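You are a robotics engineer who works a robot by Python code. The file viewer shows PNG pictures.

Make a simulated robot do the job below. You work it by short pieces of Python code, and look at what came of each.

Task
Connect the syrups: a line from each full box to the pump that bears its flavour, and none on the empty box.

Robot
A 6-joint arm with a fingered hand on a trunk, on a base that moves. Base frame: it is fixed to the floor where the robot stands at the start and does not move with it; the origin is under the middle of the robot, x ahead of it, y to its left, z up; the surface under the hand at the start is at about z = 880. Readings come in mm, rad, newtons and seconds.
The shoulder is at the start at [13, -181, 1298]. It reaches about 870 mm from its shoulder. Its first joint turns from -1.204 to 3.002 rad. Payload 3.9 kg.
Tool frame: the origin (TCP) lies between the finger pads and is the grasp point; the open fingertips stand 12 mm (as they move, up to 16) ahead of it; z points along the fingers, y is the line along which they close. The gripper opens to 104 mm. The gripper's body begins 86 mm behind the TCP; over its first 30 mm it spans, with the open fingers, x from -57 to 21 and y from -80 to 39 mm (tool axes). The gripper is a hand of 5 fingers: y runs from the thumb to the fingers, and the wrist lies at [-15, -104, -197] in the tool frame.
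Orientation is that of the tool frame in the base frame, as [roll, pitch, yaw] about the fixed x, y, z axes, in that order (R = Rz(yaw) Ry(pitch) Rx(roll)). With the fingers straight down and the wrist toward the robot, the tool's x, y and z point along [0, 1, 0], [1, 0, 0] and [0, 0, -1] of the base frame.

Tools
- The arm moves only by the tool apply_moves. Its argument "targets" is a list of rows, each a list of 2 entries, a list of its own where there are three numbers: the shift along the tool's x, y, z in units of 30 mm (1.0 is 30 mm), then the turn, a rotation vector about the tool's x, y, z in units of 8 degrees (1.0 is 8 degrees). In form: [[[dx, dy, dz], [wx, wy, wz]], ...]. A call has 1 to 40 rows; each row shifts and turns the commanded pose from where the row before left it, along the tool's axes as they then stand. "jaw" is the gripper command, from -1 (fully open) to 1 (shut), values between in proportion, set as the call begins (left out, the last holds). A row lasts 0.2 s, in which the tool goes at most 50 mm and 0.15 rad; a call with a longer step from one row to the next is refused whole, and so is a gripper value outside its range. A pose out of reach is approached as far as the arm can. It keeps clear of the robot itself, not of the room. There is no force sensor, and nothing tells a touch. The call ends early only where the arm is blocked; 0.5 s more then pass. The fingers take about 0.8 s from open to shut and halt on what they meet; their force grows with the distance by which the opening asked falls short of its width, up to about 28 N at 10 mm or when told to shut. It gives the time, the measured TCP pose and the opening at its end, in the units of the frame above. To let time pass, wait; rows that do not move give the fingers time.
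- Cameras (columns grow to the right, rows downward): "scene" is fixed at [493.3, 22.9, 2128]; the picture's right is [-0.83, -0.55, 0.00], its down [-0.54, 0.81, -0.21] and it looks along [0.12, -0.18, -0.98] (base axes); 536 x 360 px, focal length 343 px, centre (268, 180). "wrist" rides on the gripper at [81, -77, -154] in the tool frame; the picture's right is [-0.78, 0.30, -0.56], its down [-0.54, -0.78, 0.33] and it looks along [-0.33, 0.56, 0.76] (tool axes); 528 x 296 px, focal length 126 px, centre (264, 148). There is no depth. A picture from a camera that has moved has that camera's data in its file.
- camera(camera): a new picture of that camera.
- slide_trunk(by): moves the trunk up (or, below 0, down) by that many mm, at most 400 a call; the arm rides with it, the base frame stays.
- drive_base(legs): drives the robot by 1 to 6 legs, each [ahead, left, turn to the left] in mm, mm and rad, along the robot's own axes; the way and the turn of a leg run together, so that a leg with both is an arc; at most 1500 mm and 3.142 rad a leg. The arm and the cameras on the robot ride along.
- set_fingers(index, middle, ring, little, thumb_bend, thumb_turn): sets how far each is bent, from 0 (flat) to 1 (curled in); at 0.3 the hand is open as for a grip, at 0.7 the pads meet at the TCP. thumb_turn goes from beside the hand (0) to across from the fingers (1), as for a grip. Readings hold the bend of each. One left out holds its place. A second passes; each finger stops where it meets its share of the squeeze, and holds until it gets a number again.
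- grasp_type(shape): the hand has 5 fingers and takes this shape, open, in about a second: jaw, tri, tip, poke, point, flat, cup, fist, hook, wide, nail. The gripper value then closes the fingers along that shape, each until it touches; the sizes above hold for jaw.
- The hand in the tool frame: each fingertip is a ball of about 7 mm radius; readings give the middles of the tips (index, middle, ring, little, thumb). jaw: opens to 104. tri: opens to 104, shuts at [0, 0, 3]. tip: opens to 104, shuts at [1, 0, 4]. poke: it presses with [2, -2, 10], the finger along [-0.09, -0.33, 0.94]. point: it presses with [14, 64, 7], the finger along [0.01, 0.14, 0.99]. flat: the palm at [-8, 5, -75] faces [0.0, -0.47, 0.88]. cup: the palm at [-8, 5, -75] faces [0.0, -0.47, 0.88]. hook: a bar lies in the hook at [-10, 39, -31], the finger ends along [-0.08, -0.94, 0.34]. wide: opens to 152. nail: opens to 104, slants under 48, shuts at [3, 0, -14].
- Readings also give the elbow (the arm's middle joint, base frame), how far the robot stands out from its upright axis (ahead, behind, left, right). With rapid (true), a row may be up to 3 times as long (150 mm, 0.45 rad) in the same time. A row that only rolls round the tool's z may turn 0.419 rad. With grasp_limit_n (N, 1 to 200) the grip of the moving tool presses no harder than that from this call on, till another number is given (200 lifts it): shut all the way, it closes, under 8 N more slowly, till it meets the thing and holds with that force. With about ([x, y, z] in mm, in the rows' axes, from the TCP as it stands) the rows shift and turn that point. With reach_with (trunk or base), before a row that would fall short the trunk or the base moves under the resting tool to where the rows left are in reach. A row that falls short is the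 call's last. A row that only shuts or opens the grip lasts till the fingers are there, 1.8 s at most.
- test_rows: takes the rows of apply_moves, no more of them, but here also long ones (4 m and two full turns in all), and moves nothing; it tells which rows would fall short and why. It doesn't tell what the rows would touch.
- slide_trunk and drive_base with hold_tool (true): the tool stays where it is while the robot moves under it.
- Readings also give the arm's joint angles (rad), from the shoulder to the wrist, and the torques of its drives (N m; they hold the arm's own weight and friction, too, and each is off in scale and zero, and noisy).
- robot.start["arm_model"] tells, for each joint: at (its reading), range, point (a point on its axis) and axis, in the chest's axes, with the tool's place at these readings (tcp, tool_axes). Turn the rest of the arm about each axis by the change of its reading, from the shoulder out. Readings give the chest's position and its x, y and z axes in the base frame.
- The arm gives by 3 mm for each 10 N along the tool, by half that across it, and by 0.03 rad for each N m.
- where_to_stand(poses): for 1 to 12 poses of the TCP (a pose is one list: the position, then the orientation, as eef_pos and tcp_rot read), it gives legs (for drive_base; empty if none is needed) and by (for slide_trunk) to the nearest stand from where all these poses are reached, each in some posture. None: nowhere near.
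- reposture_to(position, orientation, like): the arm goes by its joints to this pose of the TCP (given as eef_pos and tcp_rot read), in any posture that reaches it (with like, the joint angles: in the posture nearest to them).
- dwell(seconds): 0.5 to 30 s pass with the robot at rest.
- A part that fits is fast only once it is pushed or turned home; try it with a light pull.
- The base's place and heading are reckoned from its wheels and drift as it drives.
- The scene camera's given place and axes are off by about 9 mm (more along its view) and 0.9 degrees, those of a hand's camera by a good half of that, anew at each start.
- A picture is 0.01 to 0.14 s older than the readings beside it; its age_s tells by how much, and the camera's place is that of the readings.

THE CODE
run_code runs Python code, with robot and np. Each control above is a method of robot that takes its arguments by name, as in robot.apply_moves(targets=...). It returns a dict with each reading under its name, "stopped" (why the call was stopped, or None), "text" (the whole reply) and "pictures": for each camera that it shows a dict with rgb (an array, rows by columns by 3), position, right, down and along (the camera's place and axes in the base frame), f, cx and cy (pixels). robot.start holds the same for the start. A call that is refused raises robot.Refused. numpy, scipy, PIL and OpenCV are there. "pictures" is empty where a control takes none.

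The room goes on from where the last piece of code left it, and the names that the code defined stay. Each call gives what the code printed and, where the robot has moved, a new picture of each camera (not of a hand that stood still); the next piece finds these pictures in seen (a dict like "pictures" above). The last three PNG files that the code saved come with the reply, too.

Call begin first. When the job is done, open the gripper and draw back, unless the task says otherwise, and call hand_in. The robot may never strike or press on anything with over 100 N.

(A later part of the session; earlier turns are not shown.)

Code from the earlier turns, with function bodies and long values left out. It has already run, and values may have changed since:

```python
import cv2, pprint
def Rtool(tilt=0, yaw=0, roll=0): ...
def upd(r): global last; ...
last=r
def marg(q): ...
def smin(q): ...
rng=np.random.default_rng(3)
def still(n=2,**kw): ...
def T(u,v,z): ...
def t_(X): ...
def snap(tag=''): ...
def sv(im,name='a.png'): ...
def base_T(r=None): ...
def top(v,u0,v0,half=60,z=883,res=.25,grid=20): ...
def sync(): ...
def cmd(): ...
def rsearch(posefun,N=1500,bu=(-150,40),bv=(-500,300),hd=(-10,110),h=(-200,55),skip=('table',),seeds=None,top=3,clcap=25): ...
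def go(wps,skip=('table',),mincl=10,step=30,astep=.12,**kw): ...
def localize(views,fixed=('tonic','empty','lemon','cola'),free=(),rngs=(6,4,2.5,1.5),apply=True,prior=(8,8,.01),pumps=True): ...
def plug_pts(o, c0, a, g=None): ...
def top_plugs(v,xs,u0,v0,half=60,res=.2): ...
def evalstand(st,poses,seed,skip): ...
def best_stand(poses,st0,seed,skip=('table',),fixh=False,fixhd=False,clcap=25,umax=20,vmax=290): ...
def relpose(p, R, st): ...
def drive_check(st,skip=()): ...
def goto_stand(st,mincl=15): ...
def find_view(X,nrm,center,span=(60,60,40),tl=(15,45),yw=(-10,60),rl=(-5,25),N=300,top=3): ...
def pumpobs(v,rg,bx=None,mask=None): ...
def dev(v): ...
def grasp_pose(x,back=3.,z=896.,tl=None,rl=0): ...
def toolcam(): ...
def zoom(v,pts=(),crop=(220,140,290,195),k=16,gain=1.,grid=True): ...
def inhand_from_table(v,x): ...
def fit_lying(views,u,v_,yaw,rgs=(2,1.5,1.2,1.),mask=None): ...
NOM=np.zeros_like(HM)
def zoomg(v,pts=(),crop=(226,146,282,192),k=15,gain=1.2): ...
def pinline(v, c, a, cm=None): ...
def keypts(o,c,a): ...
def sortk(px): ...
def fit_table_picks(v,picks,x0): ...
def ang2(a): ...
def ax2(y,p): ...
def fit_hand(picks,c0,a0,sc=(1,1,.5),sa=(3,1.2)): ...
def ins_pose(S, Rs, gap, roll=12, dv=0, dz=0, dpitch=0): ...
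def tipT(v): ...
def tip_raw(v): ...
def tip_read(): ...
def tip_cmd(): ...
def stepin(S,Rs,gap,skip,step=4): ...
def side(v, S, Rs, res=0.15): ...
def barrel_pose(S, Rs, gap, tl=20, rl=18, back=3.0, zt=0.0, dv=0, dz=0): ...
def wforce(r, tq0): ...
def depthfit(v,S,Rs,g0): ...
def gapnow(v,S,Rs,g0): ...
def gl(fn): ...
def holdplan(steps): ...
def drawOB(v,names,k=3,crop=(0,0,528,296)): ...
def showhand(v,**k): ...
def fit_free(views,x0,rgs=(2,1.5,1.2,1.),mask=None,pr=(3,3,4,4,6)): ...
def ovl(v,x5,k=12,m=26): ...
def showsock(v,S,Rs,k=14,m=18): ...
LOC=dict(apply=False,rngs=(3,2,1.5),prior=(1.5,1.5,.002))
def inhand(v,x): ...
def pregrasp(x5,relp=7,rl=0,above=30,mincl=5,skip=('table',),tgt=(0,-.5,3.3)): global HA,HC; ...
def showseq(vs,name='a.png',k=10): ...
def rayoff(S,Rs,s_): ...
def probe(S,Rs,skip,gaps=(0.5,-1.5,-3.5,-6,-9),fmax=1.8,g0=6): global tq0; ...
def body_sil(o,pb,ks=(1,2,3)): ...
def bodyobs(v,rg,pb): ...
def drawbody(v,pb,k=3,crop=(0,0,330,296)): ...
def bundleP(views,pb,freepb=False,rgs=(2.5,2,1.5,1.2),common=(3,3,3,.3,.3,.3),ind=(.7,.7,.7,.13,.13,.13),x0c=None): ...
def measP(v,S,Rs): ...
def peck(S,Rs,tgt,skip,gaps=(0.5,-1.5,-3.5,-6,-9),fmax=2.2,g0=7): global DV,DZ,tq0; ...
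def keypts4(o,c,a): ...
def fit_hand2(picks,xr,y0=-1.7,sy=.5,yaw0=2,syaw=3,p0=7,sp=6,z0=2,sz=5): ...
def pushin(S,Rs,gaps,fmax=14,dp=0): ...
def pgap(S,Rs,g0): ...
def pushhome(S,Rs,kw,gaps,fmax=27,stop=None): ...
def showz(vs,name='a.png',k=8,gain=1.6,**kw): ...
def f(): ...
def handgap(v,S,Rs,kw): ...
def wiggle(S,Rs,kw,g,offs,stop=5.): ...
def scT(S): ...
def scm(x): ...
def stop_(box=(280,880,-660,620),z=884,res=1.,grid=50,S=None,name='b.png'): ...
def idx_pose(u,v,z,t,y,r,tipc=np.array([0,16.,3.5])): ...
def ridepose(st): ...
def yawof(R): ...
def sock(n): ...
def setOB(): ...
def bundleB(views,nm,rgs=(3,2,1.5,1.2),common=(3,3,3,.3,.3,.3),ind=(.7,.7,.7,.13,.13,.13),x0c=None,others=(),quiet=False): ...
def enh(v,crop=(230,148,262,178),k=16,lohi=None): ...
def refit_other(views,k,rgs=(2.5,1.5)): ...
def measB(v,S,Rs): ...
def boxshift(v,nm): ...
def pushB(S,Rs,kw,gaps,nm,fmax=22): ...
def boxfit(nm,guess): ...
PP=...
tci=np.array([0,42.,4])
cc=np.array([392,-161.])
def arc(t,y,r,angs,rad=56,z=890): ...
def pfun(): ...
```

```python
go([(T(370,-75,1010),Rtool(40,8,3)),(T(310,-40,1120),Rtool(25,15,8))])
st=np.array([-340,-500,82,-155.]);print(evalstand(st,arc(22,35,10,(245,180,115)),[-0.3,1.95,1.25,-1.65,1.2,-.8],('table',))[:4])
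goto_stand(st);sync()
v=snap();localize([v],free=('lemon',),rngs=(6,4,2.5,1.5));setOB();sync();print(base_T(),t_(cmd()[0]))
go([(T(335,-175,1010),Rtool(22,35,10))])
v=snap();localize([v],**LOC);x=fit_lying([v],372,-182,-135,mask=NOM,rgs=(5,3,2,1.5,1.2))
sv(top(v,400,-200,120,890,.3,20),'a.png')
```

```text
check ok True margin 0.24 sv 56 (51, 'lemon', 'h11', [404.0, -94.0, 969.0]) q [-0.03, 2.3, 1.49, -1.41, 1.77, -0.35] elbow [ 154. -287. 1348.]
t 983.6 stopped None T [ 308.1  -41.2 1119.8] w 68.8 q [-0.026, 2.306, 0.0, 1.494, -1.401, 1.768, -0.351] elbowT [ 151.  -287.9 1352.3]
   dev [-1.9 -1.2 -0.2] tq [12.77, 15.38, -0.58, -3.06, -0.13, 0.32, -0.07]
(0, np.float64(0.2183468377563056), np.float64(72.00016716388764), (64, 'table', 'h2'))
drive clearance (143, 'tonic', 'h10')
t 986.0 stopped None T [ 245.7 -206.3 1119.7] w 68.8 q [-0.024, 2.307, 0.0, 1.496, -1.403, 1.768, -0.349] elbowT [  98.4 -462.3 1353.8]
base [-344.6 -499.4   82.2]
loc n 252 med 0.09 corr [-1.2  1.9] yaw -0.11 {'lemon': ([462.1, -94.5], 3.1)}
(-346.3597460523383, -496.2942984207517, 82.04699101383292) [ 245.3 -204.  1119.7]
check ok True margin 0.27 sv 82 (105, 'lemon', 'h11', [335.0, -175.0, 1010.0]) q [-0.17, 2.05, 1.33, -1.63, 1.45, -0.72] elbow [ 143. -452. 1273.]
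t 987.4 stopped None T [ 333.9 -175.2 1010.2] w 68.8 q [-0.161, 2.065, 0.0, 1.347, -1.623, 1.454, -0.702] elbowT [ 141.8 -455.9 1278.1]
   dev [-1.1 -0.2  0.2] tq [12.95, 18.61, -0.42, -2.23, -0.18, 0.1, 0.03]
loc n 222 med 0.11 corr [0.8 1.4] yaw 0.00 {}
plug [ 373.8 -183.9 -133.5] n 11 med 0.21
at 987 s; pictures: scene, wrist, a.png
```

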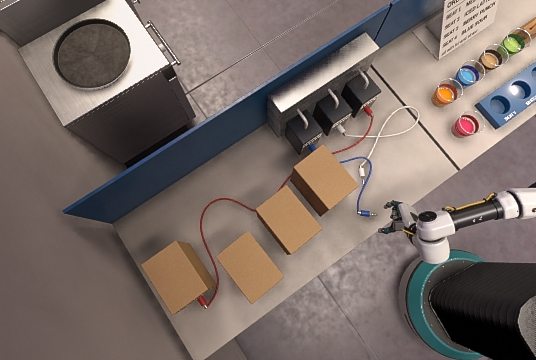

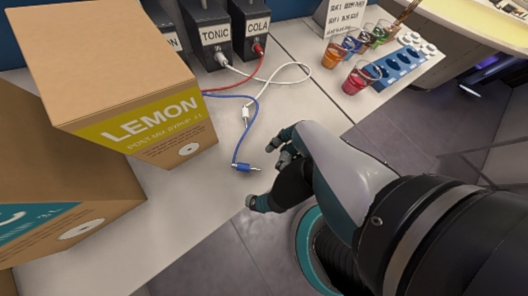

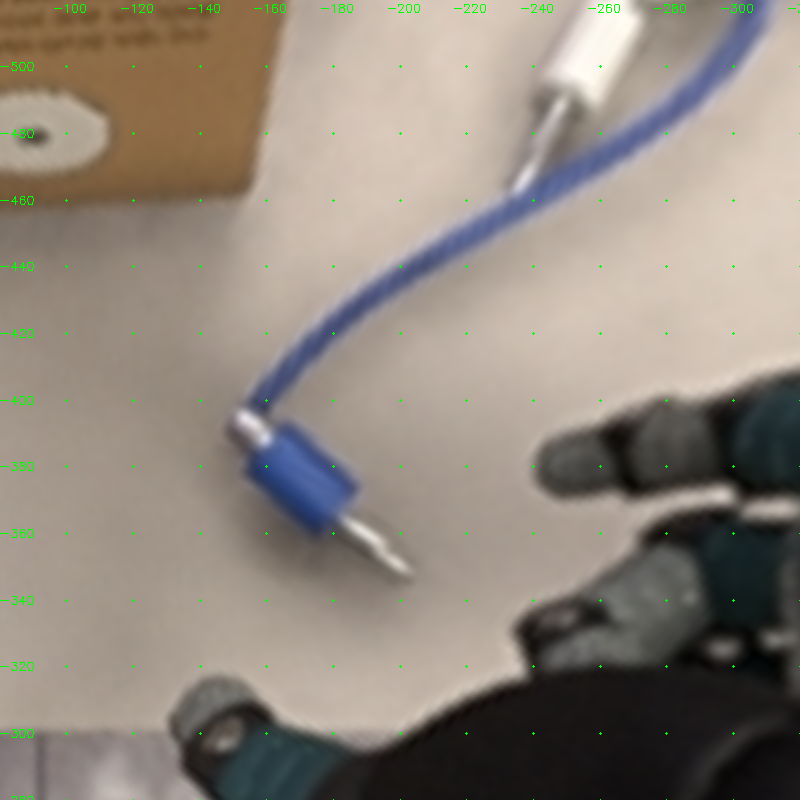

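```python
cc=np.array([396,-151.])
w0=arc(22,35,12,(252,),57,930)+arc(22,35,12,(252,),57,890.5)
go(w0,step=15)
go(arc(22,35,12,(235,220,205,190,175),57,890.5),step=6)
v=snap();localize([v],**LOC);sv(top(v,380,-160,90,890,.25,20),'a.png')
```

```text
check ok True margin 0.53 sv 74 (66, 'table', 'h2', [354.0, -173.0, 903.0]) q [-0.45, 2.02, 1.27, -1.59, 1.18, -0.64] elbow [ 153. -425. 1238.]
t 989.5 stopped None T [ 353.  -173.6  904.1] w 68.8 q [-0.435, 2.021, 0.0, 1.29, -1.604, 1.19, -0.616] elbowT [ 149.6 -425.9 1240.2]
   dev [-1.1 -0.6  1.2] tq [14.09, 16.91, -0.38, -2.19, -0.17, 0.13, -0.06]
check ok True margin 0.31 sv 81 (66, 'table', 'h2', [339.0, -166.0, 903.0]) q [-0.66, 2.25, 1.22, -1.33, 1.08, -0.58] elbow [ 121. -353. 1262.]
t 993.0 stopped None T [ 313.6 -113.3  903.3] w 68.8 q [-0.644, 2.262, 0.0, 1.239, -1.347, 1.089, -0.557] elbowT [ 115.  -357.8 1267.7]
   dev [-1.3  0.6  0.4] tq [18.1, 12.64, -0.39, -3.07, -0.23, 0.09, -0.01]
loc n 99 med 0.16 corr [-0.3  0.5] yaw -0.00 {}
at 993 s; pictures: scene, wrist, a.png
```

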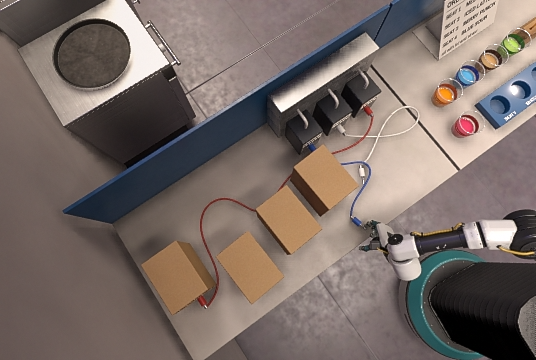

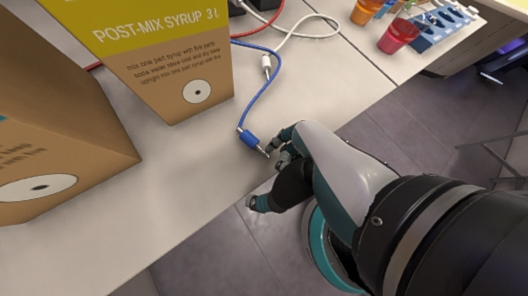

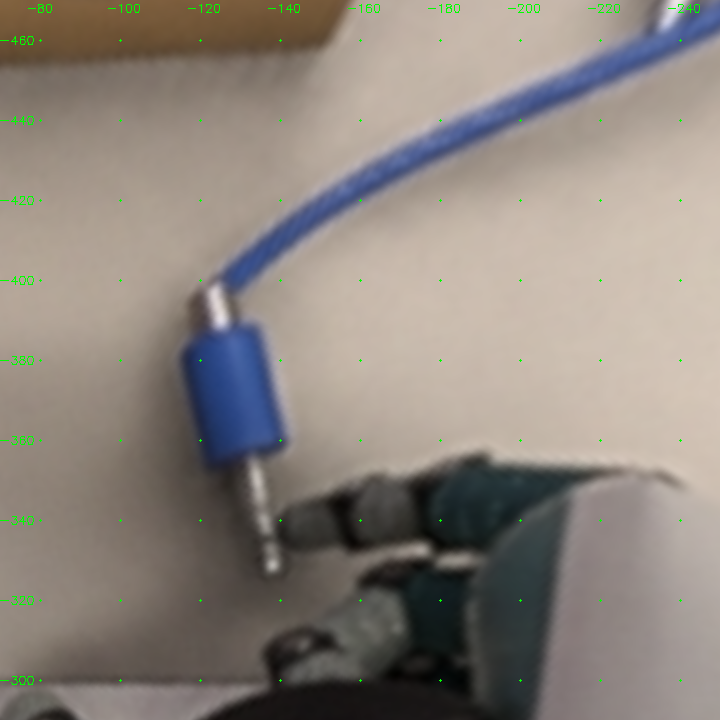

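```python
go([idx_pose(u_,v_,890.5,22,35,12,tci) for u_,v_ in [(341,-120),(345,-100),(352,-82)]],step=6)
v=snap();localize([v],**LOC);sv(top(v,380,-110,90,890,.25,20),'a.png')
```

```text
check ok True margin 0.15 sv 91 (67, 'table', 'h2', [328.0, -50.0, 903.0]) q [-0.91, 2.41, 0.89, -1.01, 1.06, -0.77] elbow [  93. -289. 1236.]
t 996.0 stopped None T [324.9 -50.8 902.8] w 68.8 q [-0.888, 2.417, 0.0, 0.923, -1.037, 1.066, -0.744] elbowT [  90.5 -292.  1241.6]
   dev [-2.8 -0.9 -0.1] tq [20.94, 9.75, -0.41, -4.21, -0.04, 0.0, -0.08]
loc n 126 med 0.18 corr [ 0.3 -0.3] yaw -0.02 {}
at 996 s; pictures: scene, wrist, a.png
```

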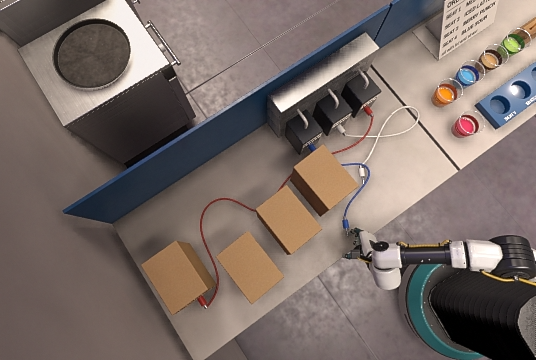

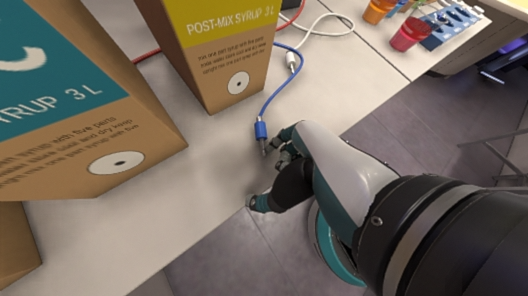

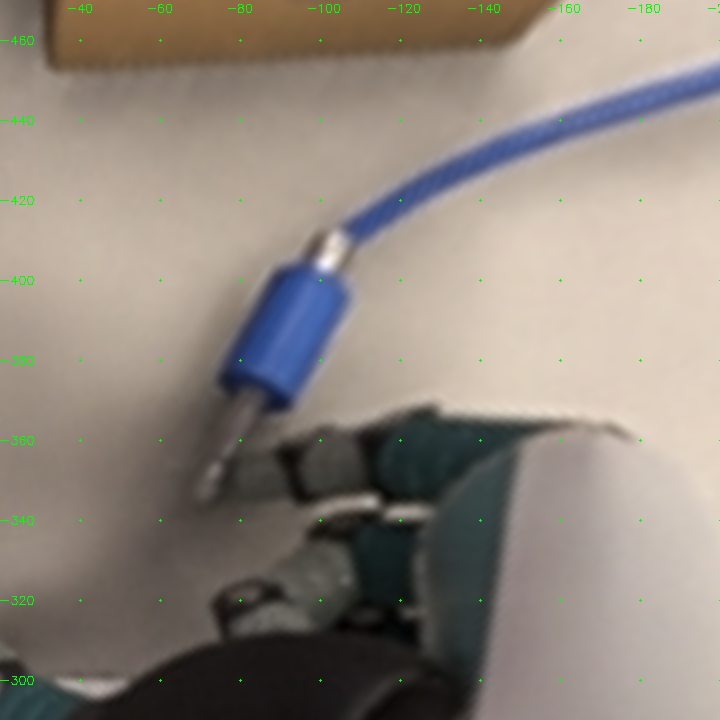

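```python
go([idx_pose(u_,v_,890.5,22,35,12,tci) for u_,v_ in [(362,-68),(375,-58)]],step=6,mincl=8)
go([idx_pose(368,-66,890.5,22,35,12,tci),idx_pose(355,-90,960,22,35,12,tci)],step=10,mincl=8)
upd(robot.dwell(seconds=2.))
v=snap();localize([v],**LOC);sv(top(v,390,-100,90,890,.25,20),'a.png')
```

```text
check ok True margin 0.08 sv 67 (61, 'tonic', 'h8', [351.0, -26.0, 903.0]) q [-1.08, 2.45, 0.63, -0.83, 1.11, -0.93] elbow [  87. -267. 1200.]
t 997.6 stopped None T [349.4 -26.  902.1] w 68.8 q [-1.049, 2.454, 0.0, 0.665, -0.864, 1.105, -0.902] elbowT [  85.  -271.5 1208.2]
   dev [-1.3 -0.2 -0.8] tq [22.93, 7.05, -0.4, -4.35, -0.13, -0.15, 0.04]
check ok True margin 0.13 sv 77 (66, 'table', 'h2', [344.0, -34.0, 903.0]) q [-0.74, 2.39, 0.92, -1.08, 1.18, -0.82] elbow [  94. -313. 1271.]
t 1000.0 stopped None T [329.6 -59.5 972.9] w 68.8 q [-0.719, 2.398, 0.0, 0.948, -1.096, 1.183, -0.799] elbowT [  91.7 -318.4 1274.3]
   dev [-1.1 -1.6  0.5] tq [19.48, 12.55, -0.59, -4.28, 0.04, 0.03, -0.05]
t 1002.0 stopped None T [329.5 -59.3 972.9] w 68.8 q [-0.719, 2.398, 0.0, 0.948, -1.096, 1.183, -0.799] elbowT [  91.7 -318.4 1274.3]
loc n 191 med 0.13 corr [0.3 0.3] yaw -0.07 {}
at 1002 s; pictures: scene, wrist, a.png
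```

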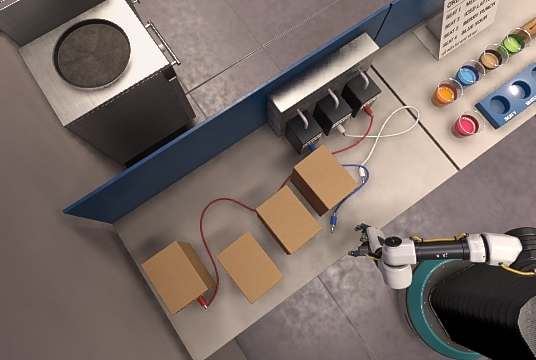

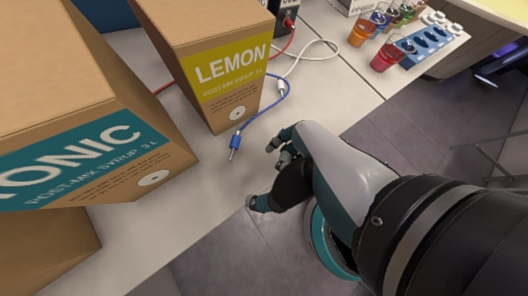

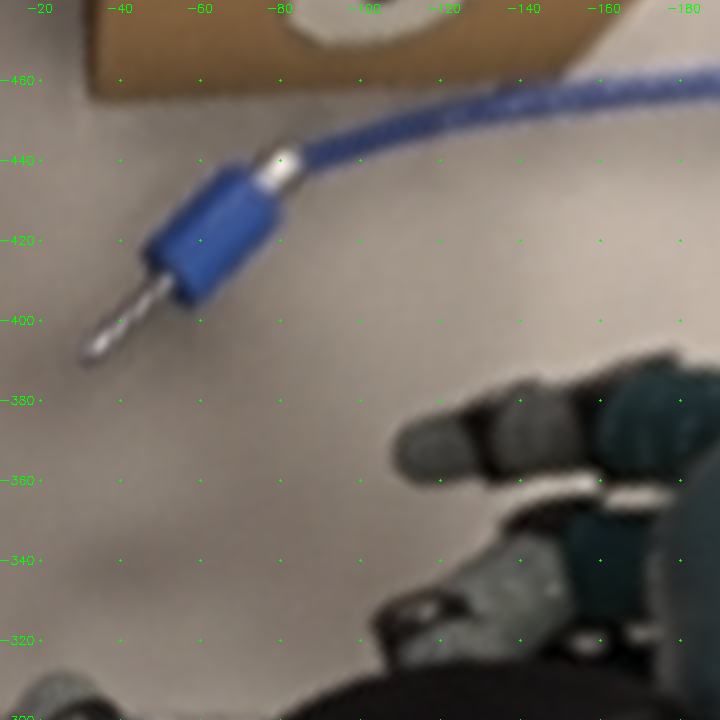

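```python
x=fit_lying([v],421,-63,135,mask=NOM)
upd(robot.dwell(seconds=2.));v=snap();localize([v],**LOC);x2=fit_lying([v],*x,mask=NOM)
def pfun():
    t,r,y=rng.uniform(-32,-10),rng.uniform(-14,0),x2[2]+rng.uniform(-22,5)
    return [(T(x2[0],x2[1],894),Rtool(t,y,r)),(T(380,-115,894),Rtool(5,95,0))],(t,r,y),.5*abs(r)+.2*abs(t)+.2*abs(y-x2[2])
rsearch(pfun,N=5000,bu=(-350,10),bv=(-560,-300),hd=(50,110),h=(-220,-50),seeds=['upF'],top=8)
```

```text
plug [420.4 -62.3 134.5] n 28 med 0.07
t 1004.0 stopped None T [329.5 -59.3 972.9] w 68.8 q [-0.719, 2.398, 0.0, 0.948, -1.096, 1.183, -0.799] elbowT [  91.7 -318.4 1274.3]
loc n 191 med 0.13 corr [0.3 0.2] yaw -0.07 {}
plug [420.4 -62.3 134.4] n 28 med 0.08
upF 492
    36 [-326.0, -457.0, 75.0, -217.0] [-28.0, -13.0, 138.0] 0.24 78 (5, 'lemon', 'h0') [-0.54, 2.32, 1.24, -1.9, 0.58, -2.13]
    36 [-340.0, -324.0, 65.0, -211.0] [-30.0, -9.0, 136.0] 0.24 63 (4, 'lemon', 'h0') [-0.48, 2.33, 1.4, -1.96, 0.59, -2.18]
    34 [-270.0, -479.0, 86.0, -107.0] [-30.0, -12.0, 135.0] 0.21 43 (6, 'lemon', 'h0') [-0.94, 2.29, 1.23, -2.07, 0.69, -1.71]
    32 [-308.0, -423.0, 78.0, -101.0] [-28.0, -13.0, 139.0] 0.16 75 (6, 'lemon', 'h0') [-0.99, 2.36, 1.24, -2.25, 0.54, -1.56]
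    30 [-175.0, -513.0, 89.0, -124.0] [-24.0, -13.0, 138.0] 0.29 44 (2, 'lemon', 'h0') [-0.72, 2.28, 1.55, -2.23, 0.84, -1.5]
    28 [-315.0, -532.0, 87.0, -191.0] [-29.0, -8.0, 121.0] 0.24 62 (1, 'lemon', 'h12') [-0.89, 2.33, 0.78, -1.42, 0.81, -2.31]
    27 [-332.0, -397.0, 74.0, -170.0] [-25.0, -7.0, 139.0] 0.36 61 (-2, 'lemon', 'h0') [-0.64, 2.21, 1.2, -1.75, 0.48, -2.37]
    26 [-134.0, -514.0, 87.0, -192.0] [-24.0, -9.0, 138.0] 0.23 57 (-1, 'lemon', 'h0') [-0.42, 2.33, 1.69, -2.02, 0.92, -1.72]
downF 1
    -18 [-8.0, -337.0, 88.0, -55.0] [-14.0, -1.0, 123.0] 0.1 25 (-15, 'lemon', 'h0') [-0.27, 1.38, 2.22, -2.56, 1.69, -1.61]
at 1004 s; pictures: scene, wrist
```

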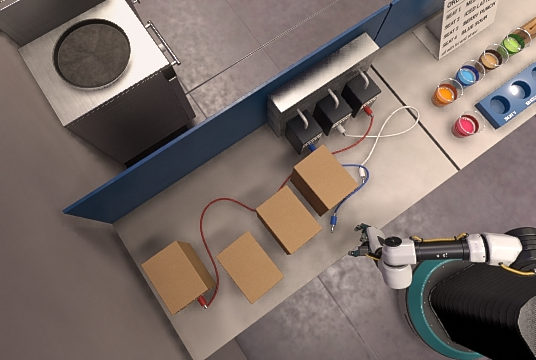

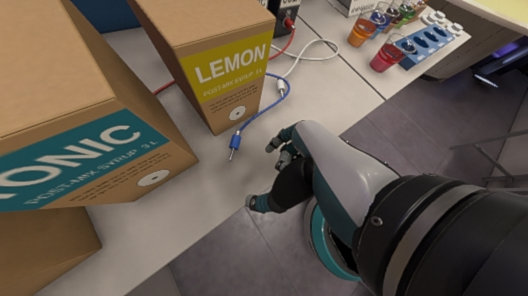

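```python
Sl,Rsl=sock('lemon')
PL=[(T(417,-59,960),Rtool(-27,134,-10)),(T(417,-59,894),Rtool(-27,134,-10)),(T(380,-120,894),Rtool(5,95,0)),(T(350,-120,930),Rtool(5,45,10)),ins_pose(Sl,Rsl,62,12),ins_pose(Sl,Rsl,-15,12),barrel_pose(Sl,Rsl,0,tl=27,rl=14,back=3,zt=3)]
for st in [(-346,-496,82,-155),(-300,-480,82,-170),(-250,-500,85,-170),(-200,-520,88,-170),(-150,-530,90,-170),(-120,-540,91,-150)]:
    E,m,sm,cl,qs=evalstand(st,PL,[-0.6,2.3,1.24,-1.9,0.6,-2.1],('table','lemon'));print(st,round(E),cl,[round(float(marg(q)),2) for q in qs],[round(smin(q)) for q in qs])
```

```text
(-346, -496, 82, -155) 325 (11, 'lemon', 'h3') [0.29, 0.19, 0.52, 0.32, 0.0, 0.0, 0.0] [63, 54, 68, 82, 10, 7, 7]
(-300, -480, 82, -170) 110 (11, 'lemon', 'h3') [0.32, 0.29, 0.66, 0.38, 0.25, 0.18, 0.16] [86, 80, 53, 98, 77, 55, 61]
(-250, -500, 85, -170) 0 (11, 'lemon', 'h3') [0.32, 0.29, 0.8, 0.4, 0.28, 0.03, 0.26] [98, 96, 21, 102, 96, 30, 85]
(-200, -520, 88, -170) 2 (11, 'lemon', 'h3') [0.31, 0.27, 0.62, 0.41, 0.29, 0.29, 0.28] [106, 107, 1, 104, 107, 71, 99]
(-150, -530, 90, -170) 1 (11, 'lemon', 'h3') [0.26, 0.22, 0.53, 0.38, 0.29, 0.32, 0.27] [113, 117, 0, 107, 117, 93, 110]
(-120, -540, 91, -150) 0 (11, 'lemon', 'h3') [0.17, 0.12, 0.54, 0.31, 0.24, 0.3, 0.23] [124, 123, 59, 117, 122, 99, 115]
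at 1004 s; pictures: none, as the robot has not moved
```

```python
go([(T(330,-120,1030),Rtool(10,50,5))])
upd(robot.grasp_type(shape='tri'))
Rp=Rtool(-27,134,-10)
go([(T(360,-90,1030),Rtool(-12,100,-4)),(T(395,-60,975),Rp),(T(408,-55,925),Rp)],jaw=.4,mincl=6)
v=snap();localize([v],**LOC);x=fit_lying([v],*x2,mask=NOM);print(dev(v),last['fingertips'])
sv(top(v,420,-60,70,890,.2,10),'a.png')
```

```text
check ok True margin 0.19 sv 97 (87, 'lemon', 'h11', [330.0, -120.0, 1030.0]) q [-0.47, 2.3, 1.03, -1.28, 1.35, -1.22] elbow [ 108. -371. 1301.]
t 1005.3 stopped None T [ 329.2 -122.8 1030. ] w 68.8 q [-0.45, 2.304, 0.0, 1.061, -1.29, 1.36, -1.204] elbowT [ 106.  -376.9 1302.9]
   dev [-0.8 -2.8  0. ] tq [16.22, 16.06, -0.43, -3.8, 0.01, -0.01, -0.03]
t 1006.2 stopped None T [ 329.3 -122.3 1030. ] w 96.0 q [-0.45, 2.304, 0.0, 1.061, -1.29, 1.36, -1.203] elbowT [ 104.6 -377.3 1306.7]
check ok True margin 0.22 sv 62 (14, 'lemon', 'h0', [408.0, -55.0, 925.0]) q [-0.86, 2.32, 0.9, -1.5, 0.56, -2.38] elbow [ 110. -314. 1236.]
t 1010.8 stopped None T [407.6 -56.5 925.6] w 29.3 q [-0.833, 2.33, 0.0, 0.932, -1.543, 0.581, -2.337] elbowT [ 109.8 -320.3 1243.9]
   dev [-0.4 -1.5  0.6] tq [20.17, 10.76, -0.48, -4.61, -0.24, -0.28, -0.02]
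loc n 116 med 0.17 corr [-0.3  0.3] yaw 0.06 {}
plug [420.9 -62.5 134.4] n 23 med 0.14
(array([-0.1, -0. , -0.5]), array([-0. , -0.1,  0. ])) [[9.3, 22.3, 3.4], [-8.4, 23.1, 4.1], [-24.8, -6.9, -56.6], [-35.4, -8.5, -61.7], [0.0, -24.2, 3.6]]
at 1011 s; pictures: scene, wrist, a.png
```

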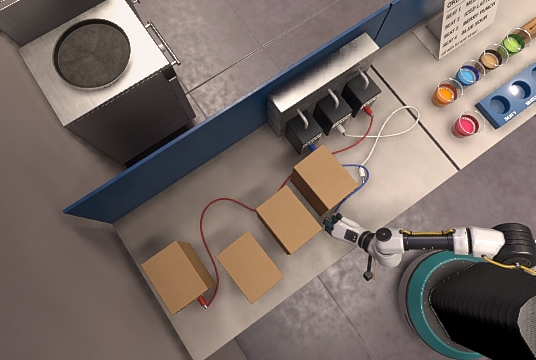

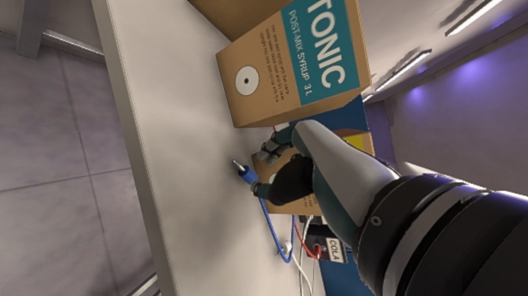

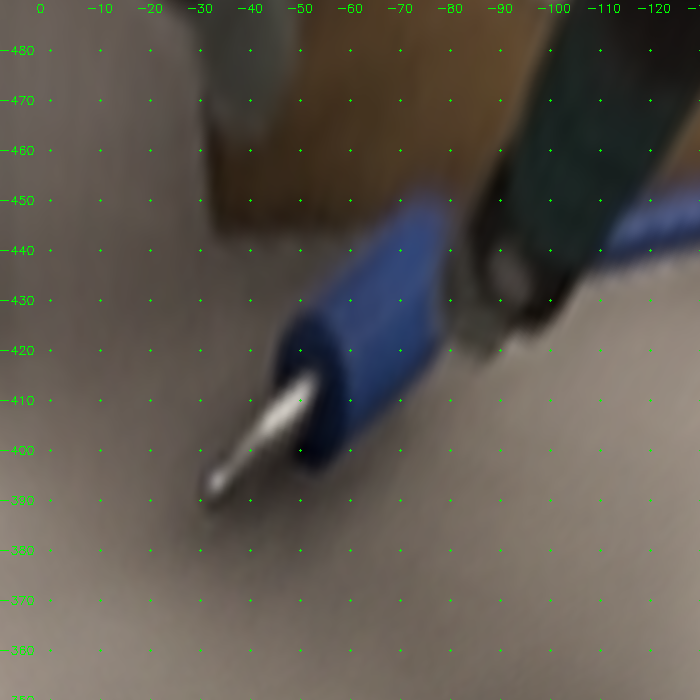

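```python
tq0=np.array(last['joint torques'])
go([(T(418.5,-63.5,895),Rp)],step=6,mincl=0);print(wforce(last,tq0))
va=snap()
still(4,jaw=.7);vb=snap();print(last['fingertips'])
go([(T(402,-85,895.5),Rtool(-24,122,-8)),(T(378,-120,895),Rtool(-18,100,-4))],step=6,mincl=0)
vc=snap();print(last['fingertips'])
sv(np.hstack([cv2.resize(w['rgb'][130:210,210:310],None,fx=4.5,fy=4.5,interpolation=cv2.INTER_CUBIC) for w in (va,vb,vc)]),'a.png')
```

```text
check ok True margin 0.21 sv 56 (4, 'lemon', 'h0', [419.0, -64.0, 895.0]) q [-0.94, 2.31, 0.86, -1.5, 0.51, -2.35] elbow [ 114. -309. 1217.]
t 1012.3 stopped None T [416.7 -63.6 896.5] w 29.3 q [-0.913, 2.316, 0.0, 0.895, -1.545, 0.525, -2.307] elbowT [ 110.8 -310.5 1225. ]
   dev [-1.8 -0.1  1.5] tq [17.99, 9.75, -0.33, -4.17, -0.16, -0.18, -0.02]
[-1.4 -0.1  3.2]
t 1014.9 stopped None T [417.2 -64.3 895.7] w 15.6 q [-0.913, 2.316, 0.0, 0.899, -1.55, 0.525, -2.299] elbowT [ 110.8 -310.5 1225. ]
[[8.9, 15.0, 4.3], [-8.6, 15.0, 2.4], [-24.3, -5.2, -64.5], [-37.6, -5.9, -69.2], [-1.5, -15.8, 2.8]]
check ok True margin 0.22 sv 61 (8, 'lemon', 'h0', [413.0, -71.0, 895.0]) q [-0.87, 2.31, 0.92, -1.36, 0.92, -2.01] elbow [ 113. -317. 1233.]
t 1017.9 stopped None T [ 377.3 -120.3  895.9] w 17.0 q [-0.836, 2.311, 0.0, 0.958, -1.395, 0.935, -1.981] elbowT [ 111.4 -321.8 1239.6]
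   dev [-0.7 -0.3  0.9] tq [17.59, 9.99, -0.36, -3.21, -0.06, 0.28, 0.05]
[[8.9, 15.0, 4.3], [-7.9, 15.1, 2.9], [-25.2, -4.8, -65.2], [-36.5, -6.2, -70.4], [-1.5, -15.8, 2.8]]
at 1018 s; pictures: scene, wrist, a.png
```

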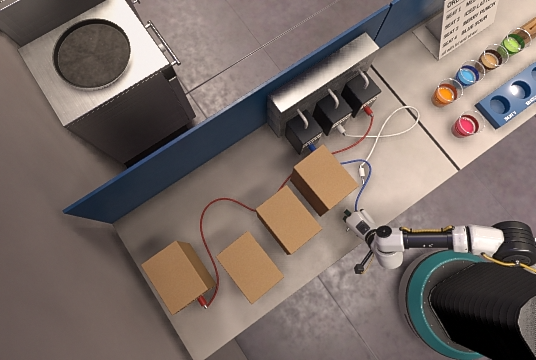

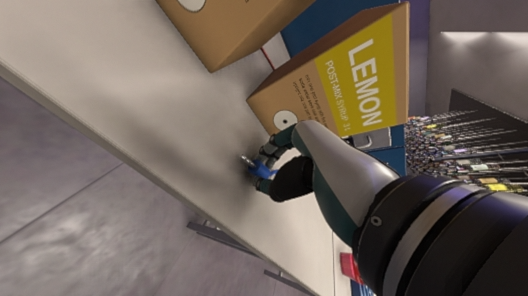

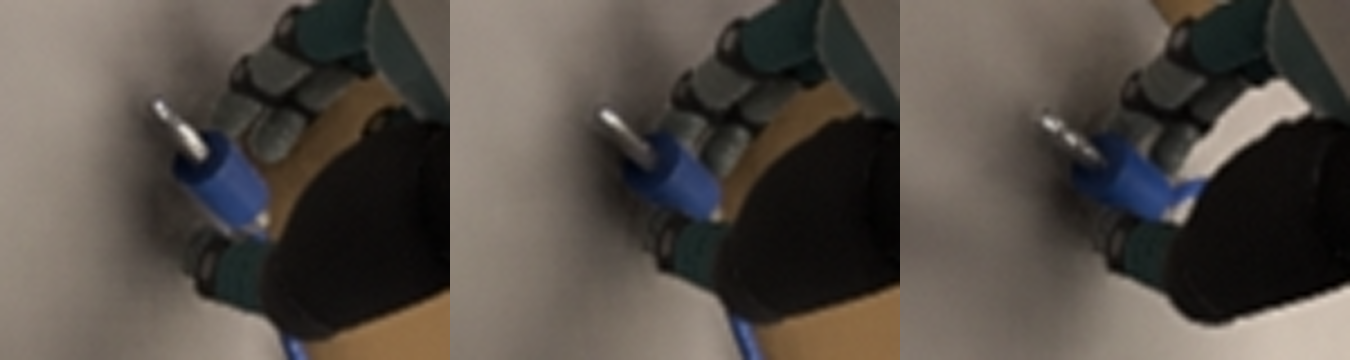

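```python
still(3,jaw=.48)
go([(T(377,-120,894.5),Rtool(-7,100,0)),(T(377,-121,893.5),Rtool(5,100,0))],step=6,astep=.1)
vd=snap();print(last['fingertips']);localize([vd],**LOC)
x5=fit_free([vd],[380,-119,890,100,0],pr=(3,3,.3,4,.5),rgs=(3,2,1.5,1.2))
HC,HA=inhand(vd,x5);print(HC,np.degrees(ang2(HA)),dev(vd));sv(showhand(vd,k=14),'a.png')
```

```text
t 1019.9 stopped None T [ 376.6 -119.9  895.3] w 25.3 q [-0.838, 2.311, 0.0, 0.96, -1.396, 0.935, -1.981] elbowT [ 111.4 -321.8 1239.6]
check ok True margin 0.30 sv 67 (28, 'lemon', 'h0', [377.0, -121.0, 894.0]) q [-0.57, 2.03, 1.11, -1.49, 0.71, -1.92] elbow [ 152. -409. 1230.]
t 1021.6 stopped None T [ 375.2 -119.6  893. ] w 25.3 q [-0.543, 2.039, 0.0, 1.14, -1.529, 0.735, -1.878] elbowT [ 149.5 -413.2 1234.4]
   dev [-1.8  1.4 -0.5] tq [15.27, 16.52, -0.45, -2.87, -0.01, -0.41, 0.03]
[[9.3, 21.2, 4.2], [-7.6, 20.9, 4.0], [-25.1, -6.6, -55.9], [-35.7, -8.4, -61.7], [-0.4, -22.0, 3.4]]
loc n 161 med 0.17 corr [1.7 0.9] yaw 0.09 {}
plug3d [ 379.9 -121.4  890.   101.5    0. ] n 13 med 0.12
[-1.6  3.6  3.1] [-1.5  4.9] (array([-0.8,  0.3, -0.3]), array([-0.1, -0.1, -0. ]))
at 1022 s; pictures: scene, wrist, a.png
```

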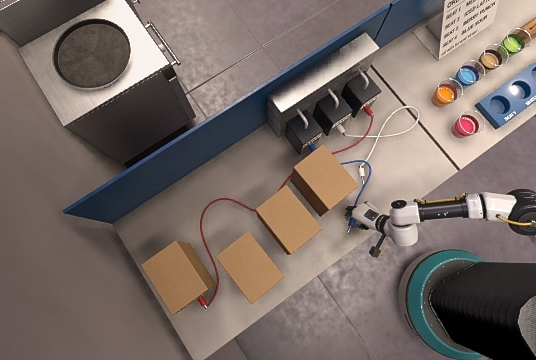

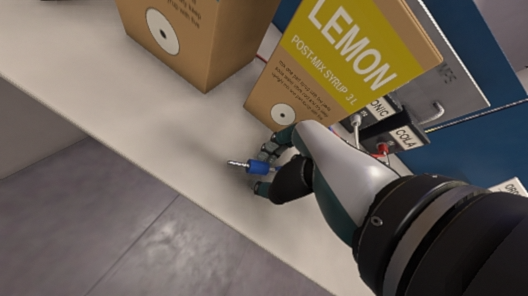

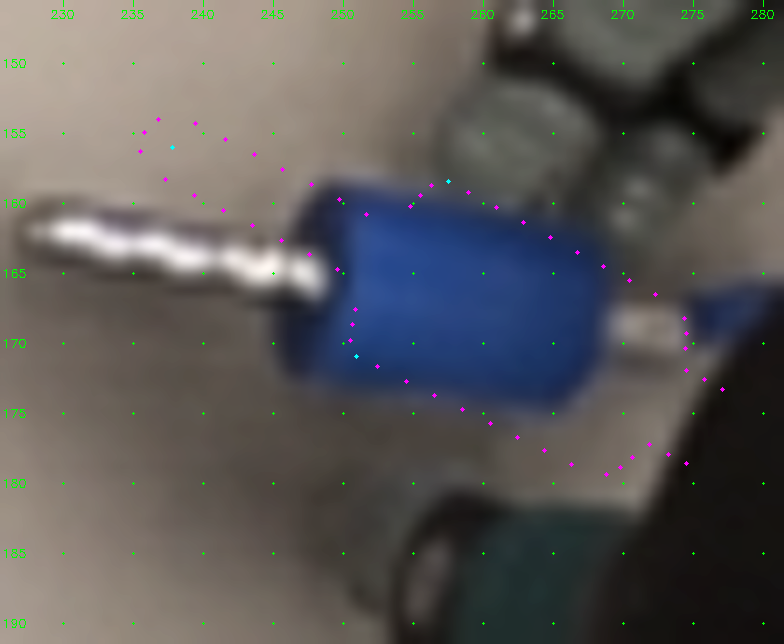

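```python
x5=fit_free([vd],[378,-113,890,116,0],pr=(4,4,.3,6,.5),rgs=(3,2,1.5,1.2))
HC,HA=inhand(vd,x5);print(HC,np.degrees(ang2(HA)));im0=showhand(vd,k=10)
dv_=dev(vd)[0]
p,R=cmd();go([(p+R@[HC[0],1.0,0],Rtool(5,107,0))],step=4)
ve=snap();localize([ve],**LOC);x6=fit_free([ve],x5,pr=(4,4,.3,6,.5),rgs=(3,2,1.5,1.2))
HC,HA=inhand(ve,x6);print(HC,np.degrees(ang2(HA)));sv(np.hstack([im0,showhand(ve,k=10)]),'a.png')
```

```text
plug3d [ 377.1 -112.5  889.9  119.7    0. ] n 26 med 0.15
[7.5 2.4 4. ] [-19.8   4.8]
check ok True margin 0.54 sv 62 (24, 'lemon', 'h0', [377.0, -113.0, 894.0]) q [-0.56, 2.01, 1.1, -1.43, 0.65, -2.09] elbow [ 156. -414. 1226.]
t 1022.6 stopped None T [ 376.2 -113.   895.7] w 25.3 q [-0.532, 2.012, 0.0, 1.124, -1.477, 0.668, -2.047] elbowT [ 153.7 -418.9 1228.8]
   dev [-0.5  0.5  1.5] tq [15.3, 17.22, -0.39, -2.66, 0.08, -0.37, 0.07]
loc n 153 med 0.16 corr [1.3 0.2] yaw 0.05 {}
plug3d [ 379.  -111.1  889.8  132.9   -0. ] n 20 med 0.20
[1.3 2.9 5. ] [-25.9   4.8]
at 1023 s; pictures: scene, wrist, a.png
```

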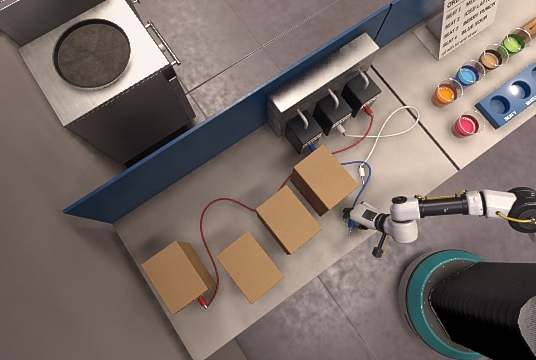

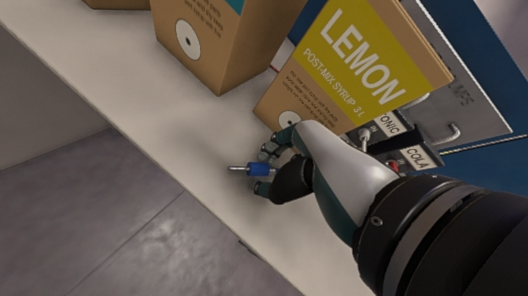

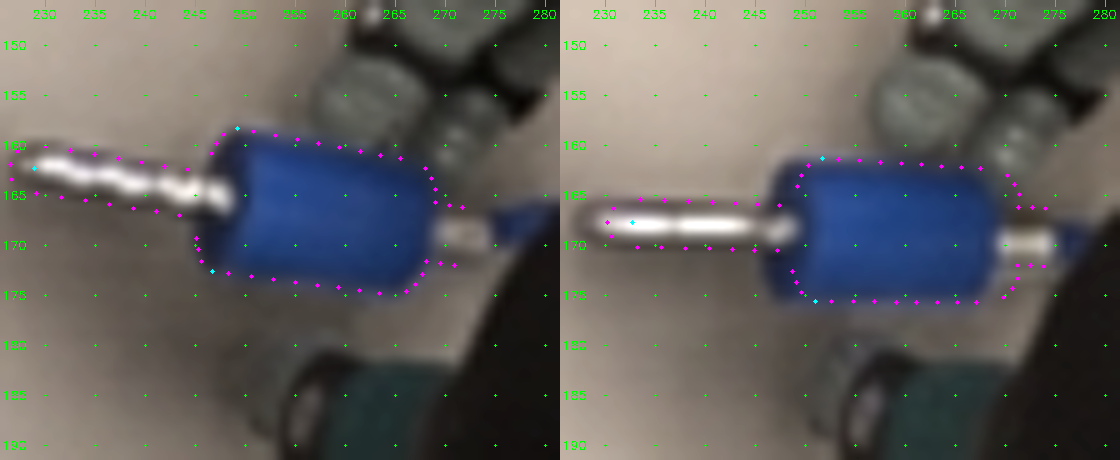

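```python
p,R=cmd();go([(p+R@[5.5,-1.0,0]+[0,0,-.7],Rtool(5,114,0))],step=6)
vf=snap()
still(3,jaw=.7);vg=snap();print(last['fingertips']);localize([vg],**LOC);print(dev(vg))
HC,HA=np.array([0,-.5,3.]),ax2(0,np.radians(5))
sv(np.hstack([showhand(vf,k=10),showhand(vg,k=10)]),'a.png')
```

```text
check ok True margin 0.57 sv 57 (23, 'lemon', 'h0', [374.0, -108.0, 894.0]) q [-0.55, 1.98, 1.09, -1.36, 0.59, -2.27] elbow [ 159. -422. 1220.]
t 1023.5 stopped None T [ 373.2 -109.9  894.5] w 25.3 q [-0.518, 1.981, 0.0, 1.115, -1.405, 0.614, -2.243] elbowT [ 156.5 -426.4 1219.6]
   dev [-0.9 -1.4  0.6] tq [14.77, 17.28, -0.48, -2.73, 0.22, -0.46, -0.04]
t 1025.1 stopped None T [ 373.2 -110.1  894.4] w 19.2 q [-0.517, 1.979, 0.0, 1.115, -1.405, 0.614, -2.241] elbowT [ 156.5 -426.4 1219.6]
[[8.2, 15.2, 3.1], [-8.5, 16.5, 2.8], [-25.2, -7.0, -63.3], [-36.4, -6.7, -68.0], [0.5, -14.7, 1.6]]
loc n 126 med 0.15 corr [1.1 0.4] yaw 0.03 {}
(array([ 0.1, -0.6, -0.2]), array([-0. , -0.1, -0. ]))
at 1025 s; pictures: scene, wrist, a.png
```

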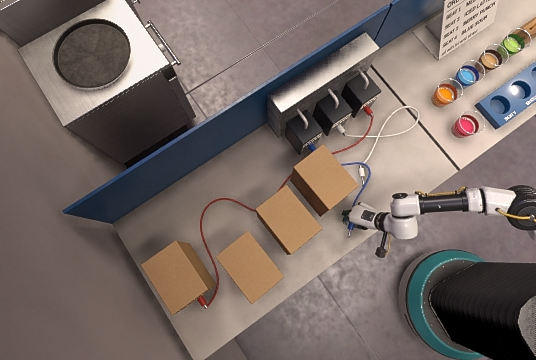

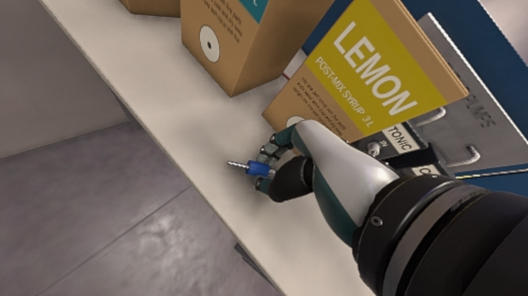

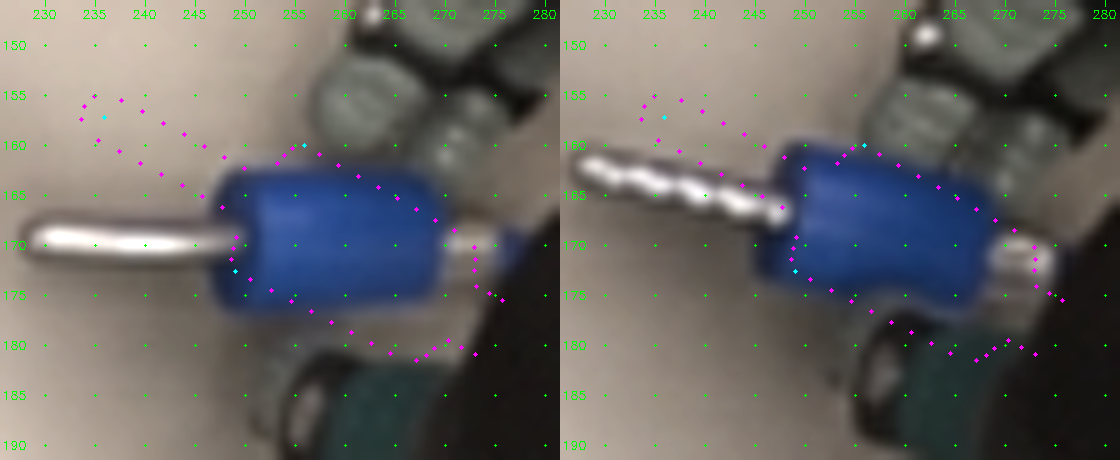

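```python
go([(T(378,-130,895),Rtool(5,85,0)),(T(392,-146,894.5),Rtool(5,48,0))],step=6,astep=.1,mincl=5,jaw=.74)
vg=snap()
still(3,jaw=.36);vh=snap();upd(robot.dwell(seconds=1.5));vi=snap();localize([vi],**LOC);print(dev(vi))
sv(np.hstack([showhand(w,k=7,crop=(216,140,286,195)) for w in (vg,vh,vi)]),'a.png')
```

```text
check ok True margin 0.22 sv 61 (25, 'lemon', 'h0', [375.0, -112.0, 894.0]) q [-0.93, 2.27, 0.76, -1.12, 1.18, -1.31] elbow [ 123. -321. 1213.]
t 1028.2 stopped None T [ 389.8 -146.1  894.8] w 18.0 q [-0.899, 2.267, 0.0, 0.796, -1.155, 1.183, -1.29] elbowT [ 120.5 -328.4 1220.8]
   dev [-2.2 -0.1  0.3] tq [19.16, 11.09, -0.37, -3.94, -0.35, 0.04, -0.07]
t 1029.8 stopped None T [ 390.1 -146.2  895. ] w 34.9 q [-0.902, 2.267, 0.0, 0.796, -1.154, 1.182, -1.292] elbowT [ 121.4 -327.6 1221.8]
t 1031.3 stopped None T [ 390.1 -146.2  895. ] w 34.9 q [-0.902, 2.267, 0.0, 0.796, -1.154, 1.182, -1.292] elbowT [ 121.4 -327.6 1221.8]
loc n 76 med 0.20 corr [1.6 0.8] yaw 0.14 {}
(array([-0.3, -0. ,  0.1]), array([0.1, 0. , 0.3]))
at 1031 s; pictures: scene, wrist, a.png
```

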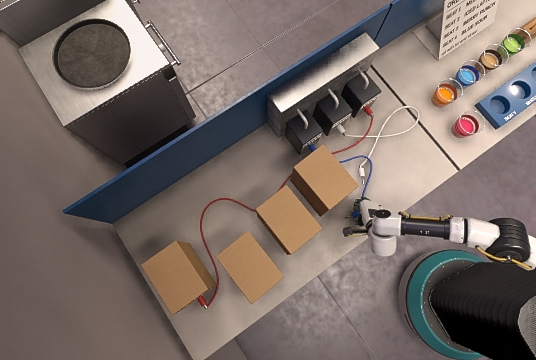

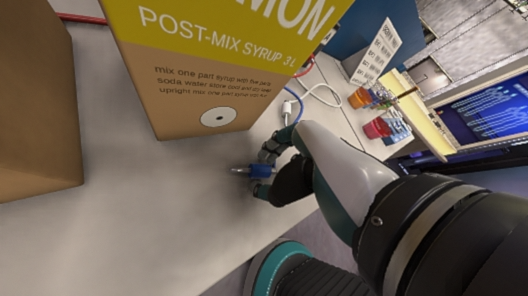

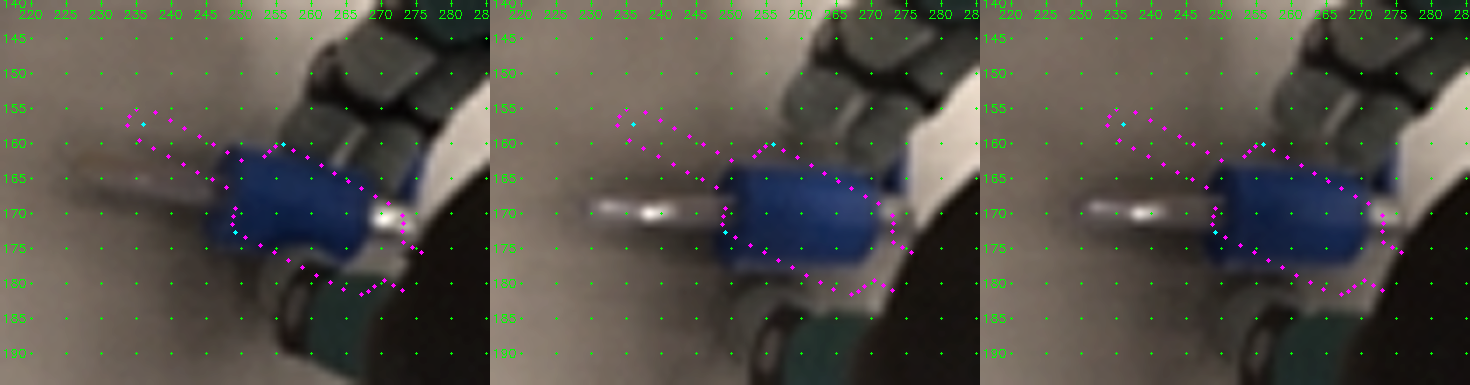

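```python
x5=fit_free([vi],[393,-143,890,75,0],pr=(4,4,.3,6,.5),rgs=(3,2,1.5,1.2))
dv_=dev(vi)[0]
go([grasp_pose(np.r_[x5[:2]-dv_[:2],x5[3]],0,893.5,5,0)],step=4,astep=.1,mincl=5)
vj=snap();upd(robot.dwell(seconds=1.));vk=snap();localize([vk],**LOC)
x6=fit_free([vk],x5,pr=(4,4,.3,6,.5),rgs=(4,3,2,1.5,1.2));HC,HA=inhand(vk,x6);print(HC,np.degrees(ang2(HA)),dev(vk))
sv(np.hstack([showhand(w,k=9,crop=(216,140,286,195)) for w in (vj,vk)]),'a.png')
```

```text
plug3d [ 392.7 -143.7  890.    76.9    0.1] n 27 med 0.24
check ok True margin 0.26 sv 75 (18, 'lemon', 'h11', [393.0, -144.0, 894.0]) q [-0.68, 2.12, 1.02, -1.44, 0.9, -1.57] elbow [ 142. -379. 1233.]
t 1033.0 stopped None T [ 391.  -144.   893.8] w 34.9 q [-0.653, 2.119, 0.0, 1.049, -1.463, 0.923, -1.55] elbowT [ 141.8 -383.4 1237.9]
   dev [-2.  -0.3  0.3] tq [16.46, 15.92, -0.5, -3.42, -0.21, -0.06, 0.04]
t 1034.0 stopped None T [ 390.7 -143.8  894.1] w 34.9 q [-0.653, 2.121, 0.0, 1.051, -1.464, 0.923, -1.546] elbowT [ 141.8 -383.4 1237.9]
loc n 117 med 0.15 corr [0.7 0.2] yaw 0.04 {}
plug3d [ 392.4 -143.6  889.9   72.6    0. ] n 27 med 0.14
[-0.   0.3  4.3] [4.2 5. ] (array([-1. , -0.2,  0.6]), array([ 0.1,  0.2, -0.1]))
at 1034 s; pictures: scene, wrist, a.png
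```

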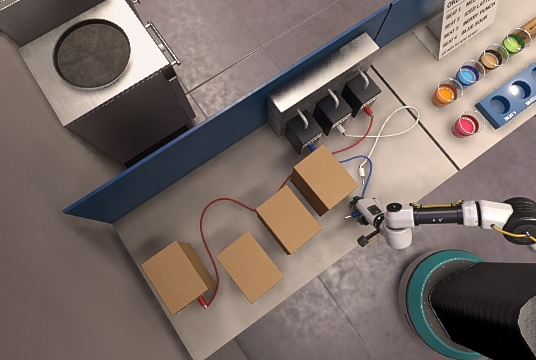

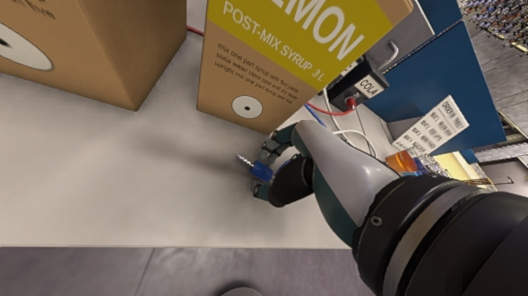

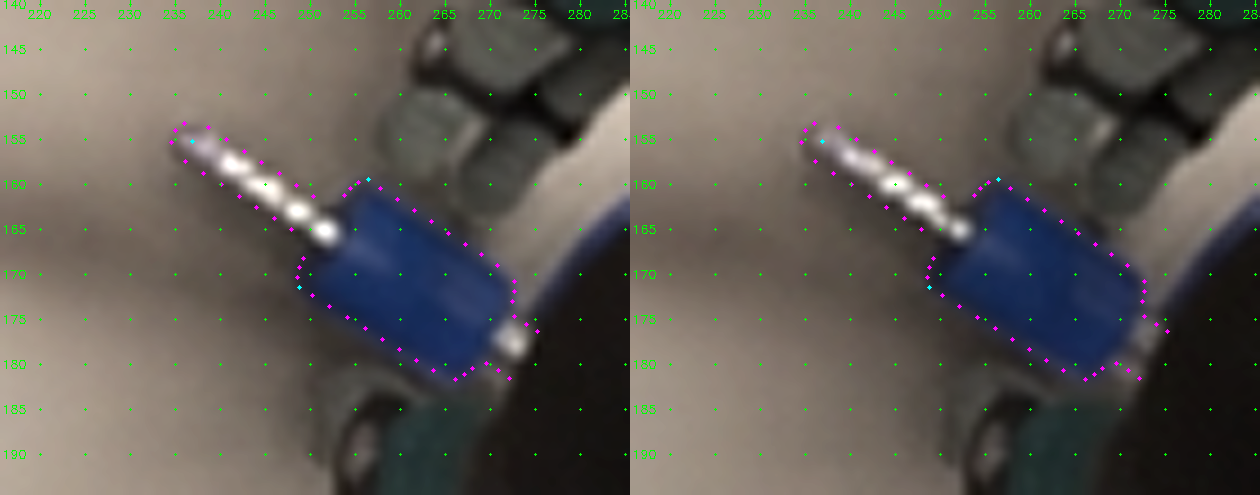

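```python
p,R=cmd();go([(p+R@[0,.5,1.2],Rtool(5,74.5,0))],step=4,mincl=5)
vk=snap();localize([vk],**LOC);x6=fit_free([vk],x6,pr=(3,3,.3,4,.5));HC,HA=inhand(vk,x6);print(HC,np.degrees(ang2(HA)),dev(vk))
still(4,jaw=.82);va=snap();print(last['fingertips'])
go([(T(385,-140,905),Rtool(5,70,2)),(T(355,-125,928),Rtool(5,45,10))],step=8,astep=.08,mincl=5)
vb=snap();print(last['fingertips'])
sv(np.hstack([showhand(w,k=10,crop=(226,142,286,190)) for w in (va,vb)]),'a.png')
holdplan([(-230,-510,86)])
```

```text
check ok True margin 0.43 sv 76 (18, 'lemon', 'h11', [394.0, -144.0, 892.0]) q [-0.71, 2.13, 1.0, -1.41, 0.92, -1.55] elbow [ 141. -373. 1233.]
t 1034.6 stopped None T [ 390.1 -145.1  893. ] w 35.0 q [-0.675, 2.135, 0.0, 1.033, -1.442, 0.937, -1.525] elbowT [ 138.1 -378.4 1236.7]
   dev [-3.4 -1.4  0.7] tq [16.16, 14.86, -0.49, -3.49, -0.06, -0.05, 0.05]
loc n 116 med 0.17 corr [ 0.4 -0.8] yaw 0.13 {}
plug3d [ 392.4 -143.4  889.8   73.2   -0. ] n 28 med 0.19
[ 0.4 -0.4  3.2] [1.8 5. ] (array([-0.9, -0.4,  0.6]), array([0. , 0.1, 0.5]))
t 1036.3 stopped None T [ 390.1 -145.4  892.9] w 15.9 q [-0.674, 2.133, 0.0, 1.033, -1.442, 0.937, -1.525] elbowT [ 139.7 -380.3 1236.8]
[[9.3, 15.4, 4.2], [-9.3, 14.1, 3.3], [-24.7, -5.7, -64.1], [-35.9, -6.5, -69.8], [-0.2, -14.9, 2.1]]
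check ok True margin 0.32 sv 78 (22, 'lemon', 'h11', [389.0, -142.0, 899.0]) q [-0.79, 2.25, 0.83, -1.04, 1.24, -1.31] elbow [ 123. -338. 1240.]
t 1038.4 stopped None T [ 353.5 -124.7  930.2] w 16.3 q [-0.75, 2.251, 0.0, 0.871, -1.068, 1.244, -1.276] elbowT [ 121.2 -345.  1250. ]
   dev [-1.5  0.3  2.2] tq [17.6, 13.11, -0.35, -4.08, 0.18, 0.06, -0.07]
[[8.8, 14.8, 3.8], [-9.3, 14.1, 3.3], [-24.5, -3.9, -65.8], [-37.2, -5.6, -69.7], [-0.2, -14.9, 2.1]]
[-230. -510.   82.] [-0.59, 2.31, 1.28, -1.18, 1.24, -0.93] e 0.0 m 0.26 sv 116 (61, 'lemon', 'h11')
[-230 -510   86] [-0.47, 2.17, 1.31, -1.32, 1.32, -0.9] e 0.1 m 0.40 sv 102 (61, 'lemon', 'h11')
at 1038 s; pictures: scene, wrist, a.png
```

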